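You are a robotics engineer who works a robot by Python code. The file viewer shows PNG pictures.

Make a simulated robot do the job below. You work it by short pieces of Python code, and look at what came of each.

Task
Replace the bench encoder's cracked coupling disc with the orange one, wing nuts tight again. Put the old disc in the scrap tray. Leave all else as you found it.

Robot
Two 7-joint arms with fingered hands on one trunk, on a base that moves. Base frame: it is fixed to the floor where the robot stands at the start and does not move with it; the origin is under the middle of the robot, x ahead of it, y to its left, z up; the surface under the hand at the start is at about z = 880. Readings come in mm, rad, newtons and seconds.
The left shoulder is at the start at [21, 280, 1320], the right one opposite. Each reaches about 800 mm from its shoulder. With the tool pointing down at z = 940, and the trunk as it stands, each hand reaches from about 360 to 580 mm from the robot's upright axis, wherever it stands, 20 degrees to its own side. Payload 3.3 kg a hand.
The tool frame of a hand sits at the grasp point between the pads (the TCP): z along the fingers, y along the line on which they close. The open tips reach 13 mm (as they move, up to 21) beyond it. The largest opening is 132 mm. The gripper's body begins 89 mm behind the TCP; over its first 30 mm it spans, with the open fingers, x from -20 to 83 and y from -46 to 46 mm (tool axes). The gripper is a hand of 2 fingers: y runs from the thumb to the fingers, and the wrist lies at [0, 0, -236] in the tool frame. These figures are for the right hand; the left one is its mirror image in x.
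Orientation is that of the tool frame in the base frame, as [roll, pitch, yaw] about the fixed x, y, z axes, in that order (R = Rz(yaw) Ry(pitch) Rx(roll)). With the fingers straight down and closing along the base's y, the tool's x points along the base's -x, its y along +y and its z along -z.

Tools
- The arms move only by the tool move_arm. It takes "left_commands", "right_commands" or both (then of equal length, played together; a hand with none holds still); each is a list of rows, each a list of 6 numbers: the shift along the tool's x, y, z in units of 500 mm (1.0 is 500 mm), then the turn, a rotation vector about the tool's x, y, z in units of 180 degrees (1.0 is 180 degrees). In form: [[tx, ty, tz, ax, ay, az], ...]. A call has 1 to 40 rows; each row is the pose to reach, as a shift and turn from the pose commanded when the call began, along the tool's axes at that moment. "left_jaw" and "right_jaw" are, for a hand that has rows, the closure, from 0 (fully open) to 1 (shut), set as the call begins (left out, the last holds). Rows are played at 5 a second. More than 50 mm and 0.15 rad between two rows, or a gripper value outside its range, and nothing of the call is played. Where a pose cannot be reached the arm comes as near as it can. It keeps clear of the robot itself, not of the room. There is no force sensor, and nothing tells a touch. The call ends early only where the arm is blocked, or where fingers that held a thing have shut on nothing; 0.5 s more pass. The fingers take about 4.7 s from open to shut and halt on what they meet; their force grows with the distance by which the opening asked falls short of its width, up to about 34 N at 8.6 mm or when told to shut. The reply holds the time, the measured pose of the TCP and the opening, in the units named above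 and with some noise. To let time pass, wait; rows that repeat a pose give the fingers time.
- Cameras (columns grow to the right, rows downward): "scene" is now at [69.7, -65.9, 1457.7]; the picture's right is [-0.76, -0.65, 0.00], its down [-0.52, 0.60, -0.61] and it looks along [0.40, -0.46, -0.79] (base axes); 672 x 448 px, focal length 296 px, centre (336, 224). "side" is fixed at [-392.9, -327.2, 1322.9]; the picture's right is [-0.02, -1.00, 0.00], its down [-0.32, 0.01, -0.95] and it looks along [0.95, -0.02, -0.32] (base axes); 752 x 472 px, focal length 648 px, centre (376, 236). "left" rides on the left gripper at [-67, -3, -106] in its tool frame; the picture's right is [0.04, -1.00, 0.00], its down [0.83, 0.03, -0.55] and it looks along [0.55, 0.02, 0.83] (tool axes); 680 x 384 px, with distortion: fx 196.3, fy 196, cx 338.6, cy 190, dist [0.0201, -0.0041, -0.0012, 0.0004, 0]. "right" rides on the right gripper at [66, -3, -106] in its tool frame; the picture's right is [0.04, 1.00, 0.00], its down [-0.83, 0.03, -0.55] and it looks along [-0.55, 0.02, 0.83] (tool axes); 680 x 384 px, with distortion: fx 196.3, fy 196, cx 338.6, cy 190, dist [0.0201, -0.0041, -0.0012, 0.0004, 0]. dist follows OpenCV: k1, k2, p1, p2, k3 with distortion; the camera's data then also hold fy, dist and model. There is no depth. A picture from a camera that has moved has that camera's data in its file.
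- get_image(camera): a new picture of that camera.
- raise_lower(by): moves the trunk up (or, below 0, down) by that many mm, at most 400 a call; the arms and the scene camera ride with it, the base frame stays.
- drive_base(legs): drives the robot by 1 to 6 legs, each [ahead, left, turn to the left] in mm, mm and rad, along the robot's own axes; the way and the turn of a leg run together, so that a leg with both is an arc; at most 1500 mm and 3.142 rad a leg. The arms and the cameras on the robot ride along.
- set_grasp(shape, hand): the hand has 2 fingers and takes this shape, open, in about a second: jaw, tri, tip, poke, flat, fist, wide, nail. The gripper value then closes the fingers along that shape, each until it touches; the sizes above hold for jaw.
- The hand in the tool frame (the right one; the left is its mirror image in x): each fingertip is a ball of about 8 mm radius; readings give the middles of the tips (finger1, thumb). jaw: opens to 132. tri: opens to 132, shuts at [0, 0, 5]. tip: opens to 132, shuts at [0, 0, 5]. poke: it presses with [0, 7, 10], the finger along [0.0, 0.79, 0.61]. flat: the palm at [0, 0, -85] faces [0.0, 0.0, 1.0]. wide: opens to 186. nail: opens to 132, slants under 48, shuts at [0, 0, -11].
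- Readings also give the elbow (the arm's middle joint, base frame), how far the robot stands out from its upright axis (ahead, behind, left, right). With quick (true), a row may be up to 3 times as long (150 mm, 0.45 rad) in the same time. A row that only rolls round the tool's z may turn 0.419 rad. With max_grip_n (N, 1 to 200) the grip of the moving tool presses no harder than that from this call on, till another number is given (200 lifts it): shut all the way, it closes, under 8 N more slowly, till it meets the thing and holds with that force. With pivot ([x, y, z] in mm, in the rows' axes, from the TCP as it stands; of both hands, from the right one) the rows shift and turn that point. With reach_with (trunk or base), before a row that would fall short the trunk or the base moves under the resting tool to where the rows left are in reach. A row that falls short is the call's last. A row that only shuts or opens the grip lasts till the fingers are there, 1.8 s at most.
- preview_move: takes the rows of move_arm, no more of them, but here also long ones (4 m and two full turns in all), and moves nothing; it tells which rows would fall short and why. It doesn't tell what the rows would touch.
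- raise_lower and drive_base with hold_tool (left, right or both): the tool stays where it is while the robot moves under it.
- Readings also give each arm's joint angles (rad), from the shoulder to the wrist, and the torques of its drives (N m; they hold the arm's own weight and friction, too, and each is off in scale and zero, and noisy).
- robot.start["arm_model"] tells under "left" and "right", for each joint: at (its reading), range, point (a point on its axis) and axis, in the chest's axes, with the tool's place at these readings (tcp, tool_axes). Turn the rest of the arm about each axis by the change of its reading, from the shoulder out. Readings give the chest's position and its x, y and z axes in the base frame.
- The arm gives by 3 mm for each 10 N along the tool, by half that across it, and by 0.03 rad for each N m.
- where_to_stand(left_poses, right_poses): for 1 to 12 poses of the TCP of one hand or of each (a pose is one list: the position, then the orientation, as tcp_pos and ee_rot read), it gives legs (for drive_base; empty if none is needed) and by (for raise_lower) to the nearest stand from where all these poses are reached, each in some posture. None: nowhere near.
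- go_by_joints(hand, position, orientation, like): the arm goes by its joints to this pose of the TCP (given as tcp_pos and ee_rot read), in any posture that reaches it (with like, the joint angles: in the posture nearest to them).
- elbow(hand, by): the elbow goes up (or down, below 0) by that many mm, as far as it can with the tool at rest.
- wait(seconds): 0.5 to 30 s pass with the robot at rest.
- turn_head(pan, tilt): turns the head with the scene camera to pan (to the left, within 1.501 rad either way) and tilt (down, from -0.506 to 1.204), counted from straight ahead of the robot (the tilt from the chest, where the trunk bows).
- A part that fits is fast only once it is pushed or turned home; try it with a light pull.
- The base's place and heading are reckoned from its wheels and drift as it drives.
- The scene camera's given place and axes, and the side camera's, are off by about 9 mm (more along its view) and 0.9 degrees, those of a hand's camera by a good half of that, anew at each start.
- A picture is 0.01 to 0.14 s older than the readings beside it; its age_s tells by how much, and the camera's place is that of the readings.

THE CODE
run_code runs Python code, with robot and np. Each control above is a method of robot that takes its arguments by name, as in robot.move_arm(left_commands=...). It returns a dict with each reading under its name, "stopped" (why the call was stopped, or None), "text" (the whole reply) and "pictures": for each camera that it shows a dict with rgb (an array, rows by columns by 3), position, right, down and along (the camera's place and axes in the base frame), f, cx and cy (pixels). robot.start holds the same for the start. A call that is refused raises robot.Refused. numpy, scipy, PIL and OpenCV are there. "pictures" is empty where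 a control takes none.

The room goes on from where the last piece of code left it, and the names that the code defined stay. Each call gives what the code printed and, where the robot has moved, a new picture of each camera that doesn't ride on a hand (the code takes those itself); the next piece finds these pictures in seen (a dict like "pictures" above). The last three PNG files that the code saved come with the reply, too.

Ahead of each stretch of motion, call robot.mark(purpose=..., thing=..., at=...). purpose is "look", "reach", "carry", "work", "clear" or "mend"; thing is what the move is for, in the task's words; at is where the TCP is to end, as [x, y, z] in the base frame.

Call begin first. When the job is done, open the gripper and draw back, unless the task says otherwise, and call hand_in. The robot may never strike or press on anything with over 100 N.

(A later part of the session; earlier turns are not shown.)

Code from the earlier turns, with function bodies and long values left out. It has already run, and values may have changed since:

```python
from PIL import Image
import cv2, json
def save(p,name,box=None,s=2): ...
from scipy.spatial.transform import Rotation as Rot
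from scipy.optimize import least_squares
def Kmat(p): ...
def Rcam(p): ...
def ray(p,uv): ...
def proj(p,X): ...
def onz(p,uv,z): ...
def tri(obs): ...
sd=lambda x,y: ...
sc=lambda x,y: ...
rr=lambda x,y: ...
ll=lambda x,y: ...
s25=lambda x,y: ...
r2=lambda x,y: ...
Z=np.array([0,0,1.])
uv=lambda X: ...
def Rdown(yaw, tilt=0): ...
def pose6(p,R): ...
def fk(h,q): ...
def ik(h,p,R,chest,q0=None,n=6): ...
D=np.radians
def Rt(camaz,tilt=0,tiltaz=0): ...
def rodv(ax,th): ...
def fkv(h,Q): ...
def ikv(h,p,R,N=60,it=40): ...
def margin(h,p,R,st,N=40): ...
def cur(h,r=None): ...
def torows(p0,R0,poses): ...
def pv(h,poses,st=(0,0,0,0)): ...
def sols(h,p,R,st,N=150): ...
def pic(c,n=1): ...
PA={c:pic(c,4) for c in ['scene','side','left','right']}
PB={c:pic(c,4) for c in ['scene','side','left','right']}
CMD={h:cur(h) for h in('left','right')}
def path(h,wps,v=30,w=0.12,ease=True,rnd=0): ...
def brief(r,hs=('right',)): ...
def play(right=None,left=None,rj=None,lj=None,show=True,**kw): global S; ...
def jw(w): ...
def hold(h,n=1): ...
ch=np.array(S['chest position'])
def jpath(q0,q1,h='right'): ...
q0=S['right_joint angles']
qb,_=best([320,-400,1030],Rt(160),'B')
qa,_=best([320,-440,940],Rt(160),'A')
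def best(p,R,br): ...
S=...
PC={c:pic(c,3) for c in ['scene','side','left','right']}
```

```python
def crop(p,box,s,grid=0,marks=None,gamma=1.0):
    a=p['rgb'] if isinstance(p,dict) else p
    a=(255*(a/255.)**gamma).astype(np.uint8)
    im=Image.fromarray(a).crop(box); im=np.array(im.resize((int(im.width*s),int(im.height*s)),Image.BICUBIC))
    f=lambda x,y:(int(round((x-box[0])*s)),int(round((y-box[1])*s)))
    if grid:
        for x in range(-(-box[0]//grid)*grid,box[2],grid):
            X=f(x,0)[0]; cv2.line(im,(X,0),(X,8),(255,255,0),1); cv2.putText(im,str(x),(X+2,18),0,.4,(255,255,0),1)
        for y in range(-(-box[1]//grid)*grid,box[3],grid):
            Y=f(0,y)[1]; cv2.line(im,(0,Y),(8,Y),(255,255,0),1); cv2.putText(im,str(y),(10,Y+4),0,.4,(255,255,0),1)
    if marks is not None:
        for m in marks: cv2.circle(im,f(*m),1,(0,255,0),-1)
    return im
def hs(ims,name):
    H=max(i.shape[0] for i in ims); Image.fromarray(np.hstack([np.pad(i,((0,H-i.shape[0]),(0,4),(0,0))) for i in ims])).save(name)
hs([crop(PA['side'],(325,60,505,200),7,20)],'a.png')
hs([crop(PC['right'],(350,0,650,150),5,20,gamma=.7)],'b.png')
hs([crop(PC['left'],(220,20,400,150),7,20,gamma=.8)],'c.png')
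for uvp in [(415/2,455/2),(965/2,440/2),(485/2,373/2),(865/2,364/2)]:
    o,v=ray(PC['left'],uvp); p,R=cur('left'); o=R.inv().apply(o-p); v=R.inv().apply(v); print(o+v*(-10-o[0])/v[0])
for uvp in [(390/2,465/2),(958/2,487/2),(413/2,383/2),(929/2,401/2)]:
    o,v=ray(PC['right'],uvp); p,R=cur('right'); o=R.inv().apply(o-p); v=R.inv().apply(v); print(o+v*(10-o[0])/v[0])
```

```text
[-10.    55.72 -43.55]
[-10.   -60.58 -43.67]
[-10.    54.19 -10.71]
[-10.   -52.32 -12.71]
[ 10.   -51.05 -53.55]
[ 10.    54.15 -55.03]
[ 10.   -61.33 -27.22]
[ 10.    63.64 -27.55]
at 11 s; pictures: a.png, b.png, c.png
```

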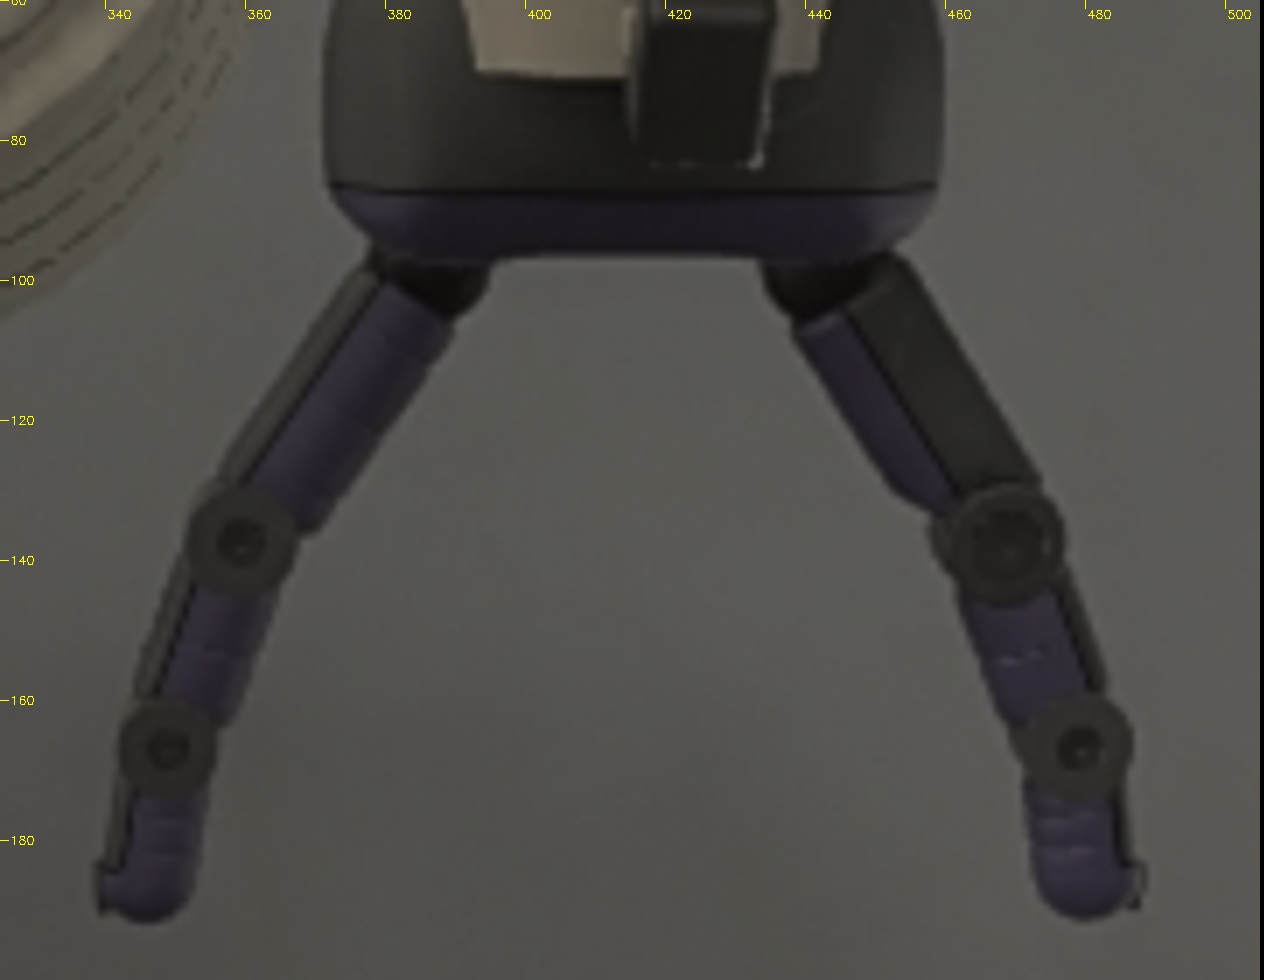

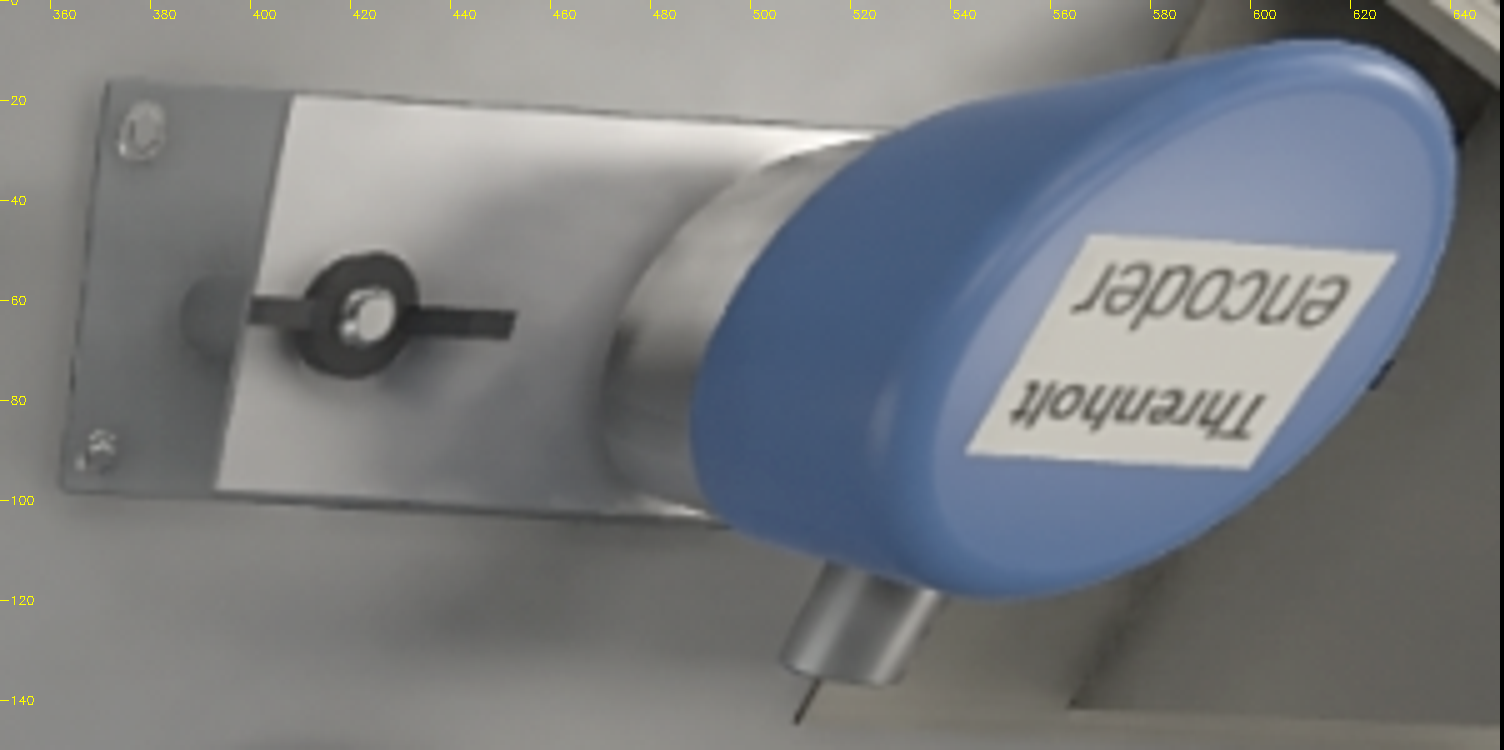

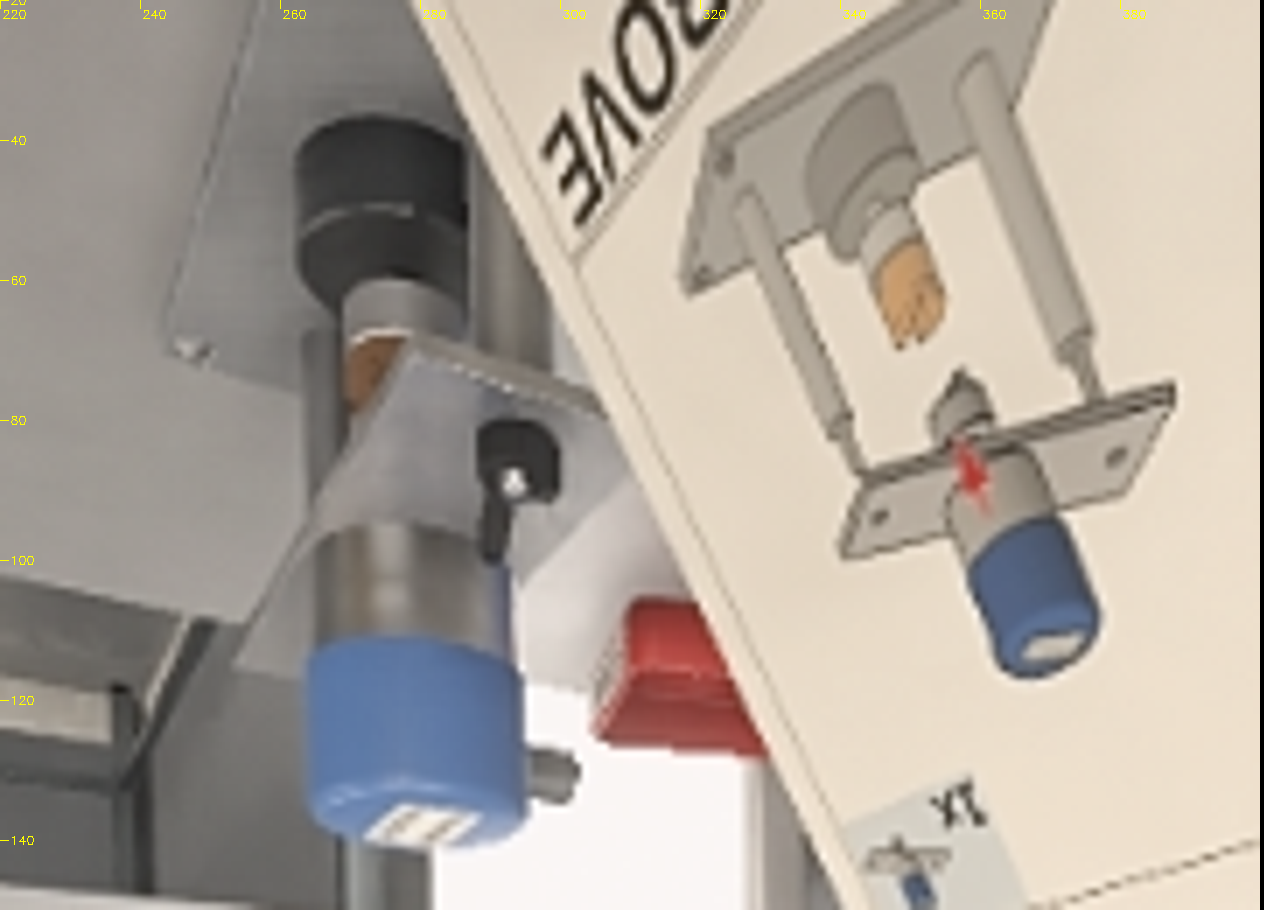

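```python
hs([crop(PC['left'],(380,0,580,135),7,0)[::-1,::-1]],'a.png')
hs([crop(PC['scene'],(0,200,260,448),5,0)],'b.png')
hs([crop(PB['right'],(480,80,680,340),5,0)[::-1,::-1]],'c.png')
```

```text
at 11 s; pictures: a.png, b.png, c.png
```

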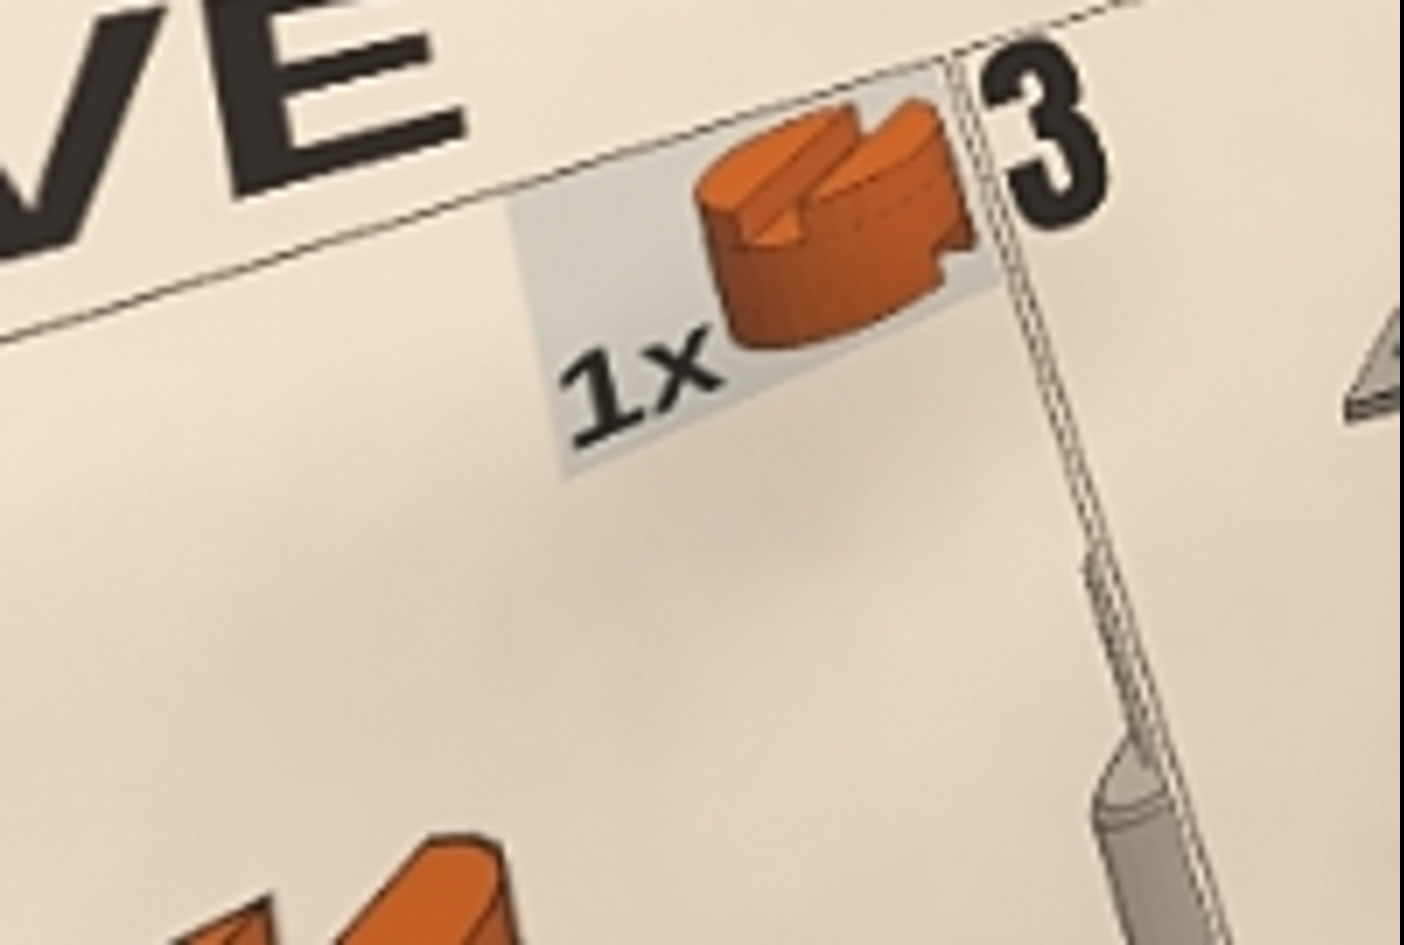

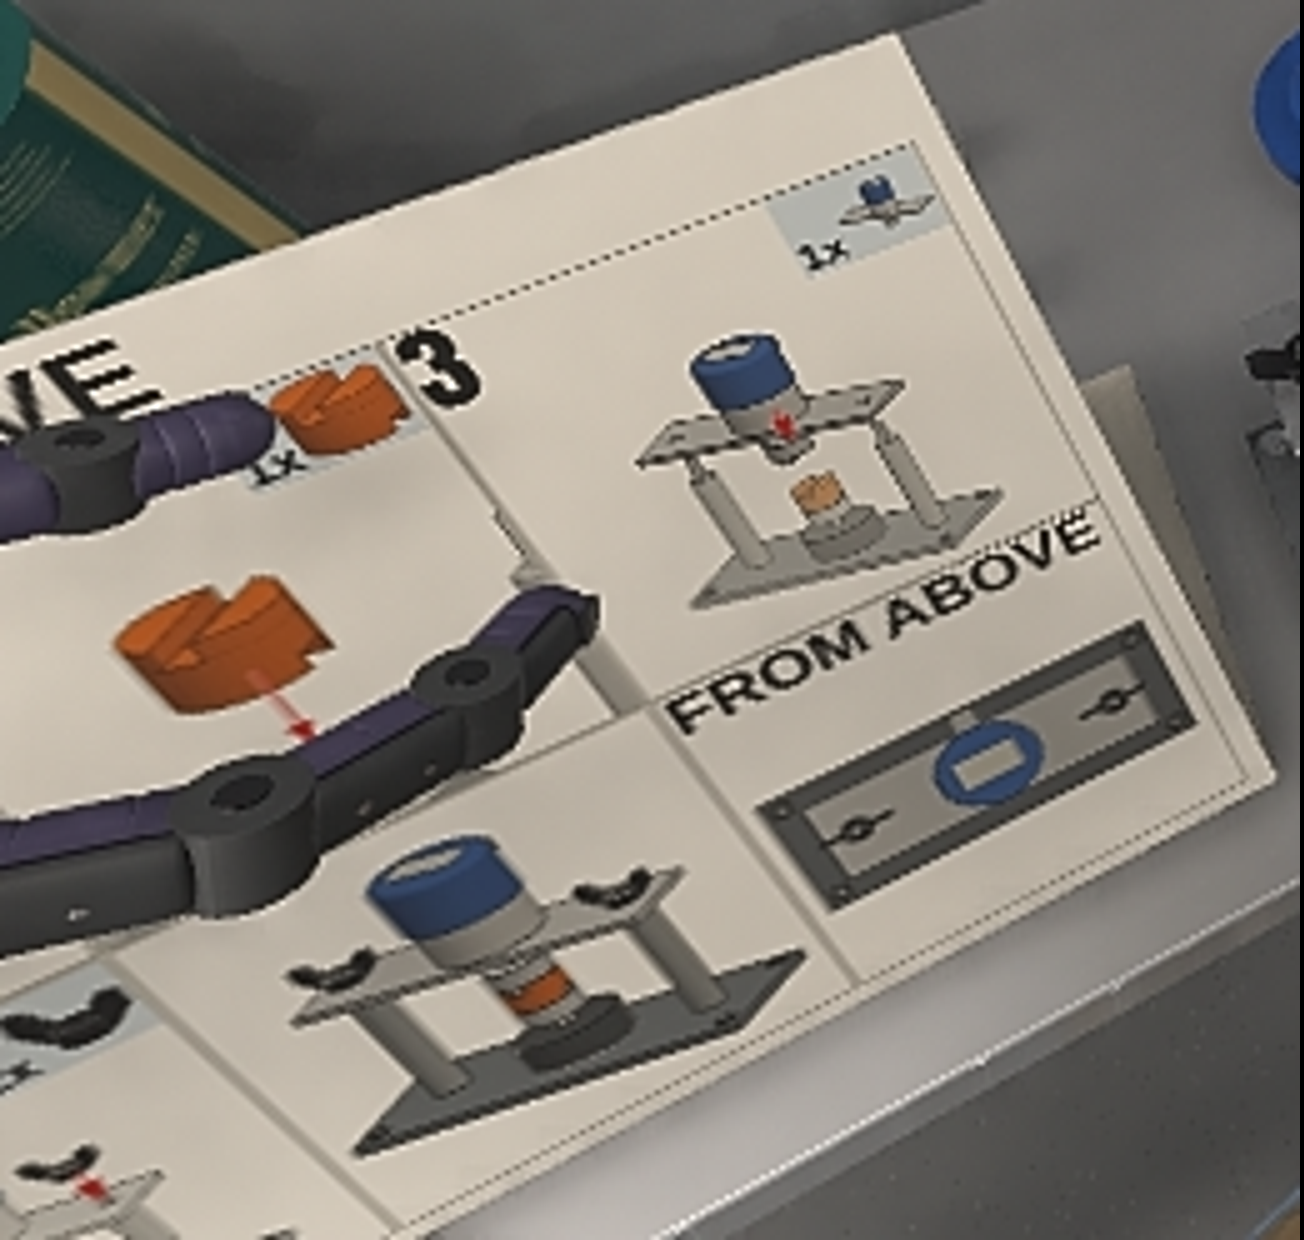

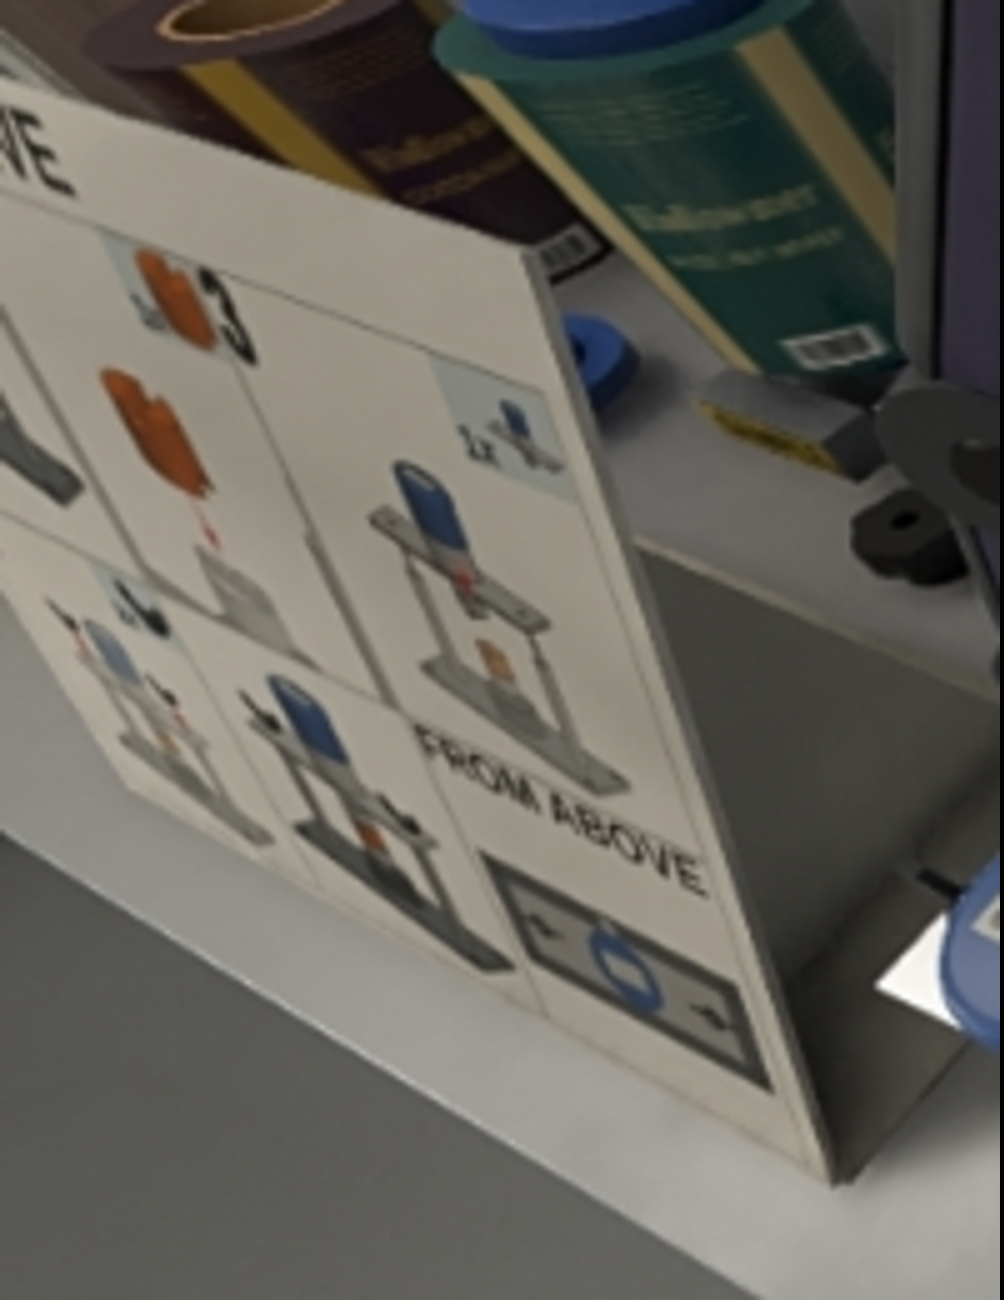

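```python
robot.mark(purpose='reach',thing='right wing nut',at=[335,-308,1005])
play(right=path('right',[([335,-309,1045],Rt(250))],w=0.11),rj=jw(36))
PD={c:pic(c,3) for c in ['scene','side','left','right']}
save(PD['right'],'right.png')
hs([crop(PD['left'],(220,20,400,200),5,20,gamma=.8),crop(PD['side'],(250,160,420,340),5,20,gamma=.8)],'a.png')
```

```text
t=14.2 right p=[ 334.9 -308.4 1045.7] dp=[-0.1  0.6  0.7] drot(deg)=[-0.1   0.07  0.05] w=36.0 tips=[[-0.1, 25.0, 5.3], [0.5, -25.8, 5.8]]
   q=[2.189, 0.859, -2.229, 2.382, -1.178, 0.141, 0.199] tq=[8.39, -2.81, 4.05, -1.04, 0.09, -0.12, 0.0] chest z=1318.6 stop=None
at 14 s; pictures: scene, side, right.png, a.png
```

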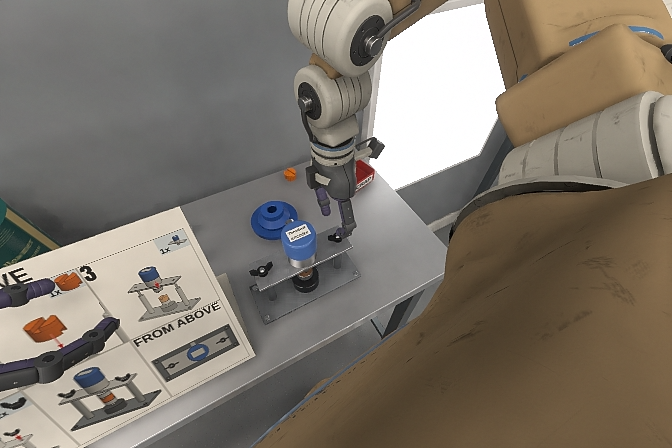

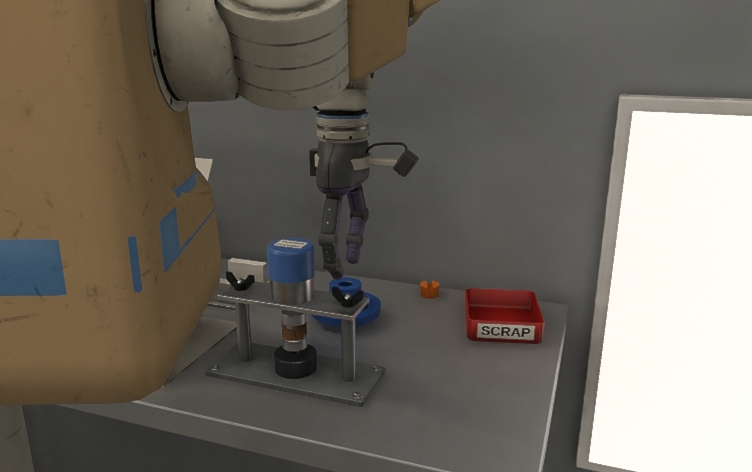

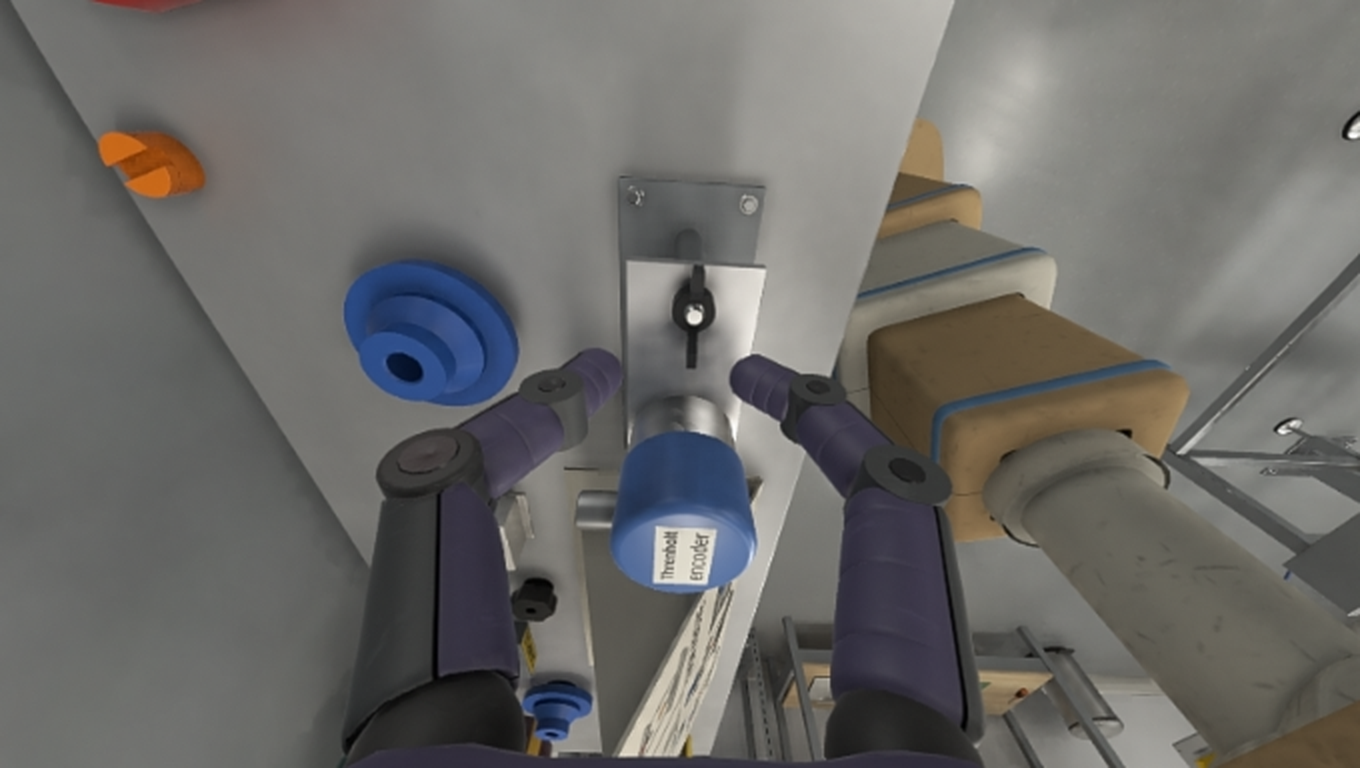

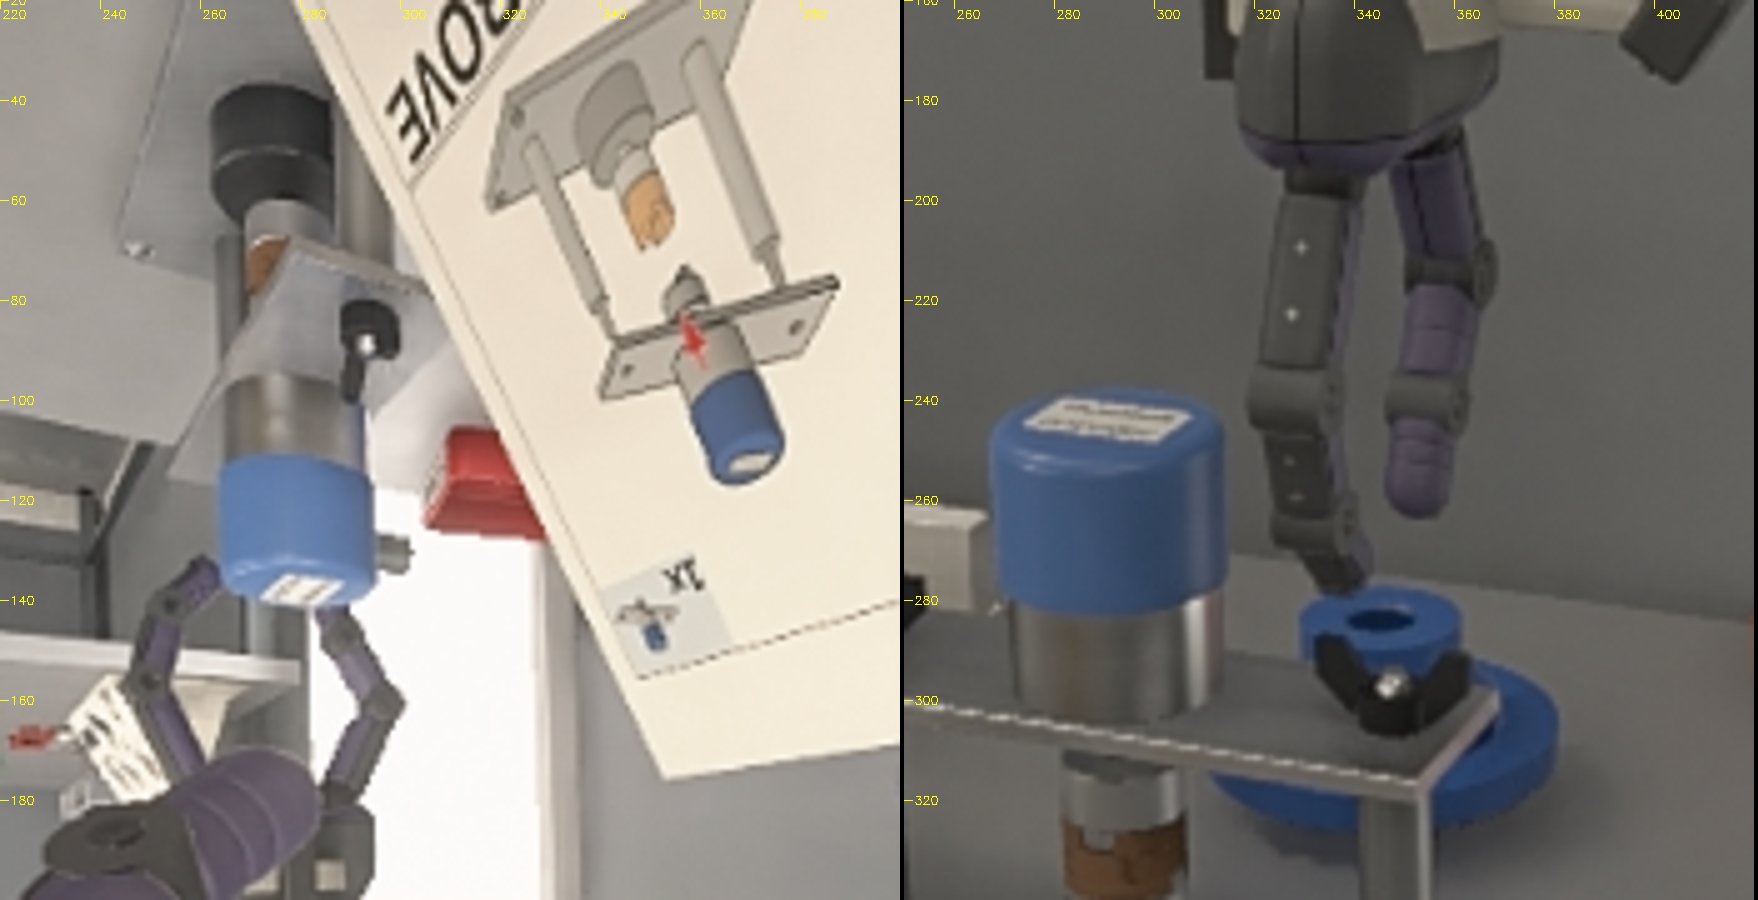

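```python
hs([crop(PD['right'],(275,80,395,205),8,10,gamma=.7),crop(PD['right'],(280,205,385,305),8,10)],'a.png')
hs([crop(PD['right'],(40,55,115,110),8,10),crop(PD['right'],(165,125,265,210),8,10,gamma=.7),np.vstack([crop(PC['right'],(195,160,250,215),8,10,gamma=.7),crop(PC['right'],(425,170,480,225),8,10,gamma=.7)])],'b.png')
hs([crop(PB['right'],(295,55,515,235),7,10,gamma=.7)],'c.png')
```

```text
at 14 s; pictures: a.png, b.png, c.png
```

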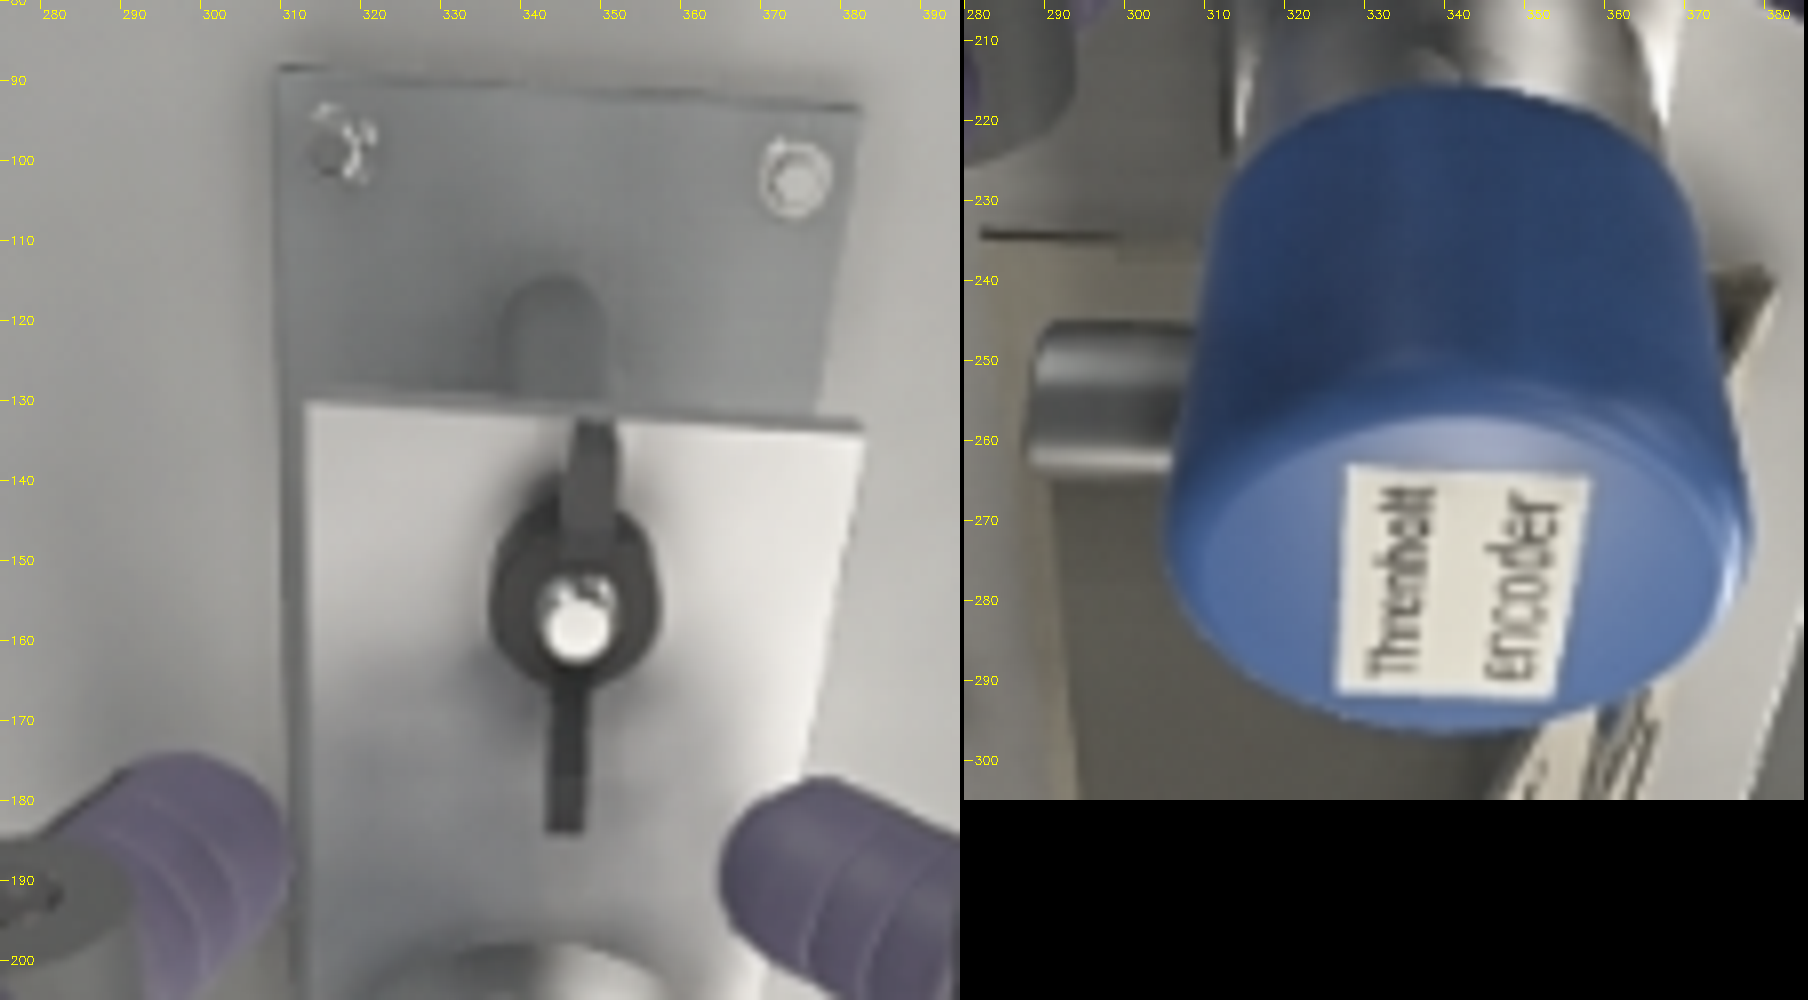

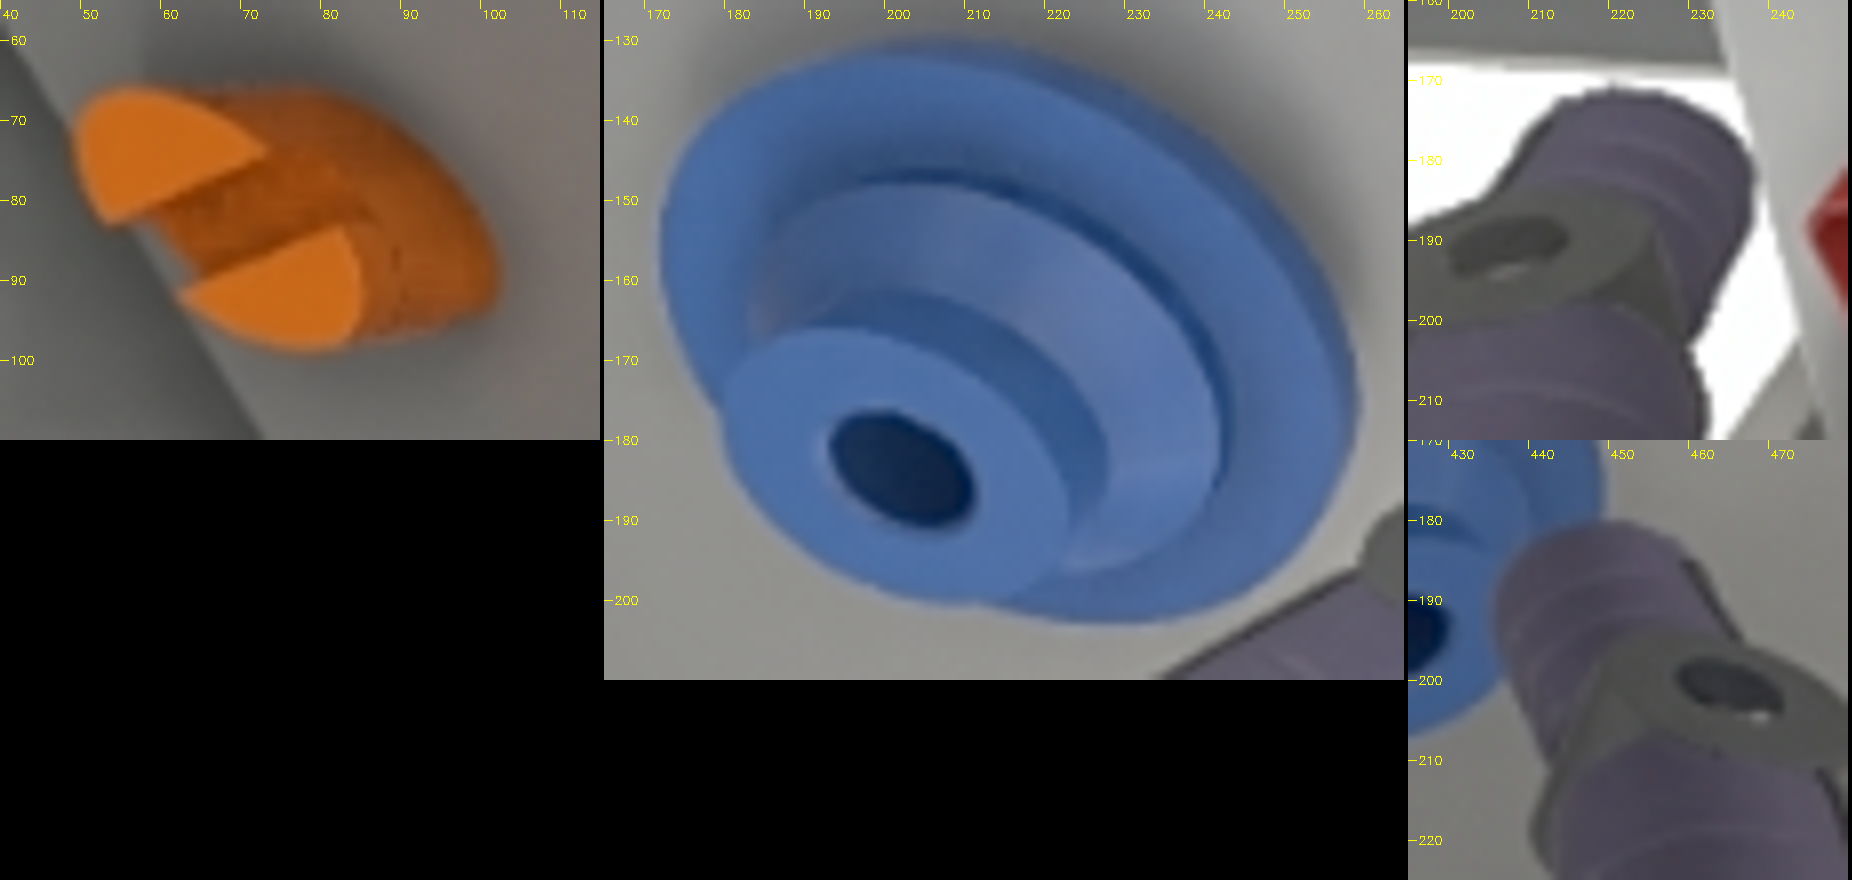

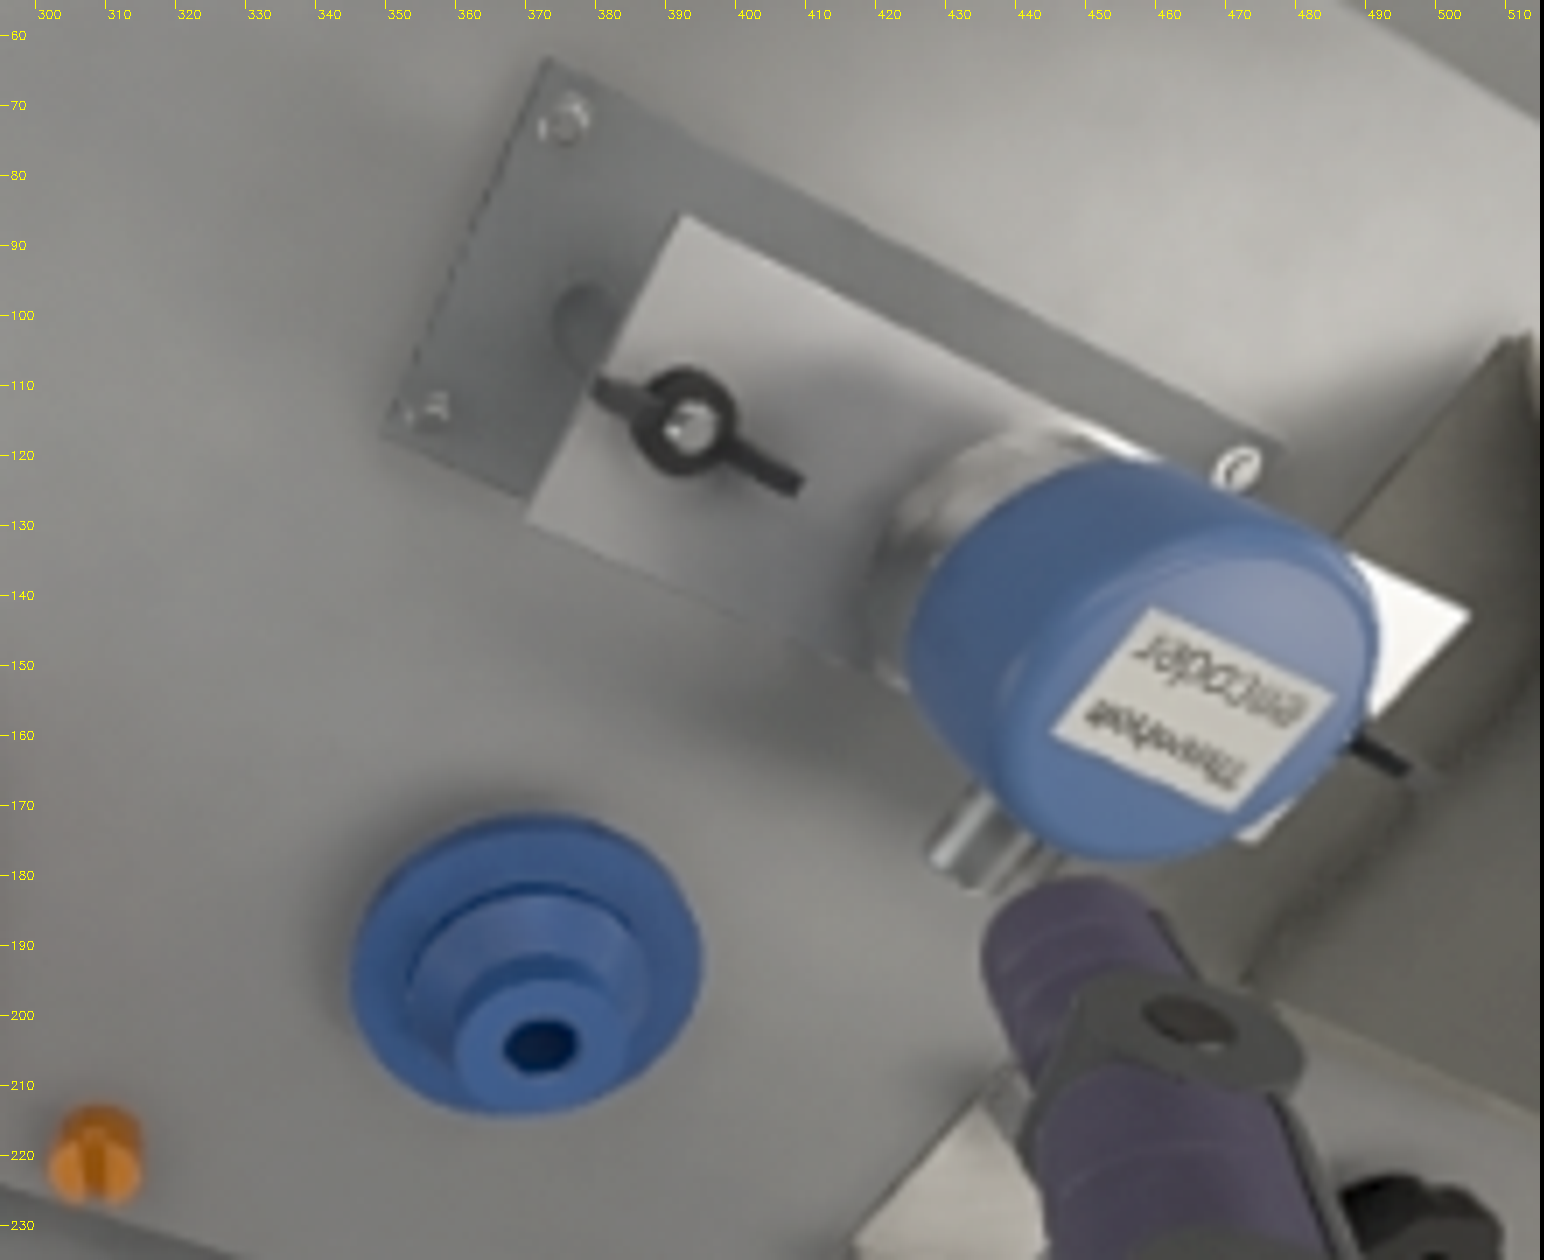

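```python
def campose_in_tool(p,h,r):
    t,R=cur(h,r); return R.inv().apply(p['position']-t), R.inv()*Rot.from_matrix(Rcam(p))
NOM={h:campose_in_tool(PD[h],h,S) for h in('right','left')}
print(NOM['right'][0],campose_in_tool(PA['right'],'right',robot.start)[0],NOM['left'][0])
def mk(o,s,dx=0,dy=0): return lambda x,y:(o[0]+(x-dx)/s,o[1]+(y-dy)/s)
f1=mk((275,80),8);f2=mk((280,205),8,964);f3=mk((40,55),8);f4=mk((165,125),8,604);g=mk((350,0),5);hB=mk((295,55),7);sD=mk((250,160),5,904);s0=mk((190,220),4.5);lC=mk((220,20),7);c0=mk((200,130),7)
VIEWS=[('right',PD['right'],.5,dict(pBR=f1(305,401),pFR=f1(864,434),bBR=f1(274,70),bFR=f1(862,111),sBR=f1(341,146),sFR=f1(796,182),studR=f1(577,629),lBR=f2(1348,463),lFR=f2(1591,478),lBL=f2(1337,692),lFL=f2(1555,701),orange=f3(223,224),blue=f4(901,471))),
('right',PC['right'],.7,dict(pFR=g(293,95),pBR=g(216,489),bFR=g(108,82),bBR=g(62,489),sFR=g(143,131),sBR=g(100,450),studR=g(375,313),lFR=g(1088,234),lFL=g(1398,254),lBL=g(1249,469),lBR=g(966,454),blue=(423,194.5),orange=(352.5,233.5))),
('right',PB['right'],1.5,dict(pFR=hB(683,213),pBR=hB(526,519),pFL=hB(1470,614),bFR=hB(547,58),bBR=hB(380,432),sFR=hB(565,119),sBR=hB(428,413),sFL=hB(1238,467),studR=hB(692,426),lFR=hB(1151,606),lFL=hB(1336,696),lBL=hB(1232,811),lBR=hB(1051,733),blue=hB(541,1046),orange=hB(94,1166))),
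('side',PD['side'],.1,dict(studR=sD(1391,681),pFR=sD(1421,783),pBR=sD(1495,690),lBL=sD(1066,397),lBR=sD(1193,410),lFR=sD(1160,445),lFL=sD(1024,430),blue=sD(1380,620),bFR=s0(775,820),bFL=s0(72,678),bBR=s0(880,662),sFR=s0(751,784),sFL=s0(112,663),sBR=s0(836,663),orange=s0(1079,288),studL=s0(225,268))),
('left',PC['left'],.5,dict(pFL=lC(407,350),pFR=lC(233,667),studL=lC(513,484),sFR=lC(190,350),lFL=lC(393,806),lBL=lC(482,812),lFR=lC(366,841))),
('left',PA['left'],1.5,dict(pFL=(435.5,43.5),pFR=(556,94.5),studL=(468.5,15.5),sFR=(504,91.5),sFL=(402,50),lBL=(574,15.2),lBR=(605.2,31.5),lFR=(581.5,61),lFL=(550.5,46.5))),
('scene',PA['scene'],1.5,dict(studR=c0(797,652),studL=c0(267,871),pFR=c0(897,720),pFL=c0(240,1018),pBR=c0(805,580),sFR=c0(937,913),sFL=c0(326,1205),blue=c0(378,482),orange=c0(520,240),lBL=c0(422,608),lBR=c0(557,558),lFR=c0(590,625),lFL=c0(452,678),bFL=c0(305,1250),bFR=c0(975,928)))]
TIPS=[('right',[0.5,-25.8,5.8],f1(190,853)),('right',[-0.1,25,5.3],f1(817,874)),('right',[-.3,-74.1,5.6],(223.4,184.2)),('right',[-.3,74.5,4.8],(449.7,192.3))]
names='x y yaw pL pW pz bL bW bz sL sW sz lL lW lz st stz bx by bzz ox oy oz'.split()
g0=np.array([358,-237,-20,95,30,990,110,45,886,100,36,888,18,10,1063,75,1003,529,-300,936,625,-442,896.])
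def model(gv):
    G=dict(zip(names,gv)); c=np.array([G['x'],G['y'],0]); a=D(G['yaw']); u=np.array([np.cos(a),np.sin(a),0]); v=np.array([-np.sin(a),np.cos(a),0]); M={}
    for k in 'pbsl':
        for f_,su in(('F',-1),('B',1)):
            for l_,sv in(('L',1),('R',-1)): M[k+f_+l_]=c+u*su*G[k+'W']+v*sv*G[k+'L']+Z*G[k+'z']
    M['studR']=c-v*G['st']+Z*G['stz'];M['studL']=c+v*G['st']+Z*G['stz'];M['blue']=gv[17:20];M['orange']=gv[20:23]
    return M
def adj(p,e,w=None):
    R=Rcam(p); q=dict(p); pos=p['position']+R@e[:3]; R=R@Rot.from_rotvec(D(e[3:])).as_matrix()
    if w is not None: pos=pos+w[:3]; R=Rot.from_rotvec(D(w[3:])).as_matrix()@R
    q['position']=pos; q['right'],q['down'],q['along']=R.T; return q
def toolcam(h,e=None):
    p=dict(PD[h]); p['position']=NOM[h][0]; p['right'],p['down'],p['along']=NOM[h][1].as_matrix().T
    return adj(p,CE[h] if e is None else e)
cams=['right','left','side','scene']
def solve():
    global CE,G,M
    def res(x,pr=False):
        Mm=model(x[:23]); ce={c:x[23+6*i:29+6*i] for i,c in enumerate(cams)}; out=[]
        for i,(c,p,sg,ob) in enumerate(VIEWS):
            w=x[47+6*i:53+6*i]; q=adj(p,ce[c],w); r=proj(q,[Mm[k] for k in ob])-np.array(list(ob.values()))
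            out+= [r.ravel()/.4,w[:3]/sg,w[3:]/(sg*.2)]
            if pr: print(c,'rms',np.sqrt((r**2).mean()).round(2),'w',w,{k:rr_.round(1).tolist() for k,rr_ in zip(ob,r) if np.abs(rr_).max()>.8})
        for h,X,px in TIPS:
            r=proj(toolcam(h,ce[h]),X)[0]-px; out.append(r/.6)
            if pr: print('tip',r)
        for c in cams: out+=[ce[c][:3]/(3.5 if c in('left','right') else 6),ce[c][3:]/.6]
        return np.concatenate(out)
    s=least_squares(res,np.r_[g0,np.zeros(24+6*len(VIEWS))],loss='soft_l1',f_scale=2); res(s.x,True)
    sdv=np.sqrt(np.diag(np.linalg.inv(s.jac.T@s.jac)))
    G=dict(zip(names,s.x[:23])); print({k:(round(float(v),1),round(float(e),1)) for k,v,e in zip(names,s.x,sdv)})
    CE={c:s.x[23+6*i:29+6*i] for i,c in enumerate(cams)}; print(CE); M=model(s.x[:23]); print(M['studR'],M['studL'])
solve()
```

```text
[  66.07   -3.74 -105.27] [  65.89   -2.9  -104.36] [ -68.13   -3.29 -105.55]
right rms 0.3 w [ 0.03  0.53  0.02  0.   -0.05  0.05] {}
right rms 0.34 w [-0.44 -0.62 -0.22 -0.1   0.02  0.01] {'sBR': [0.1, 0.9], 'studR': [-0.6, 0.8]}
right rms 0.23 w [ 0.3  -1.03 -0.24 -0.11  0.01  0.09] {}
side rms 0.48 w [-0.  0.  0. -0.  0. -0.] {'lBR': [0.3, 1.0]}
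left rms 0.39 w [ 0.03 -0.07  0.11 -0.03 -0.01 -0.02] {'lFL': [0.9, -0.3], 'lFR': [-0.8, -0.3]}
left rms 0.42 w [ 1.71  0.41  0.2  -0.15 -0.19  0.04] {'pFL': [-0.9, -0.1], 'studL': [0.5, 0.9]}
scene rms 0.45 w [ 0.03 -0.4  -0.14  0.04  0.1  -0.03] {'pFL': [1.2, -1.2], 'lBL': [-0.5, 1.0]}
tip [ 0.09 -1.24]
tip [-1.02  0.47]
tip [ 0.16 -0.78]
tip [1.24 1.06]
{'x': (353.2, 0.5), 'y': (-239.8, 0.6), 'yaw': (-20.5, 0.2), 'pL': (91.7, 0.3), 'pW': (28.4, 0.2), 'pz': (990.1, 0.9), 'bL': (109.1, 0.4), 'bW': (43.9, 0.3), 'bz': (886.4, 1.2), 'sL': (99.7, 0.4), 'sW': (34.8, 0.2), 'sz': (889.0, 1.2), 'lL': (18.0, 0.1), 'lW': (11.0, 0.1), 'lz': (1060.1, 0.7), 'st': (74.6, 0.3), 'stz': (1002.0, 0.9), 'bx': (514.8, 1.4), 'by': (-301.3, 0.8), 'bzz': (939.2, 1.5), 'ox': (606.5, 2.7), 'oy': (-440.3, 1.2), 'oz': (899.5, 2.4)}
{'right': array([ 1.03, -4.48, -0.16,  0.14,  0.19, -0.25]), 'left': array([-1.95, -0.82, -1.77, -0.55, -0.21,  0.32]), 'side': array([-0.08,  1.31, -7.89, -0.02,  0.11, -0.24]), 'scene': array([ 4.  , -2.86,  5.37, -0.4 ,  0.21, -0.02])}
[ 327.1  -309.58 1002.  ] [ 379.38 -169.94 1002.  ]
at 14 s; pictures: none, as the robot has not moved
```

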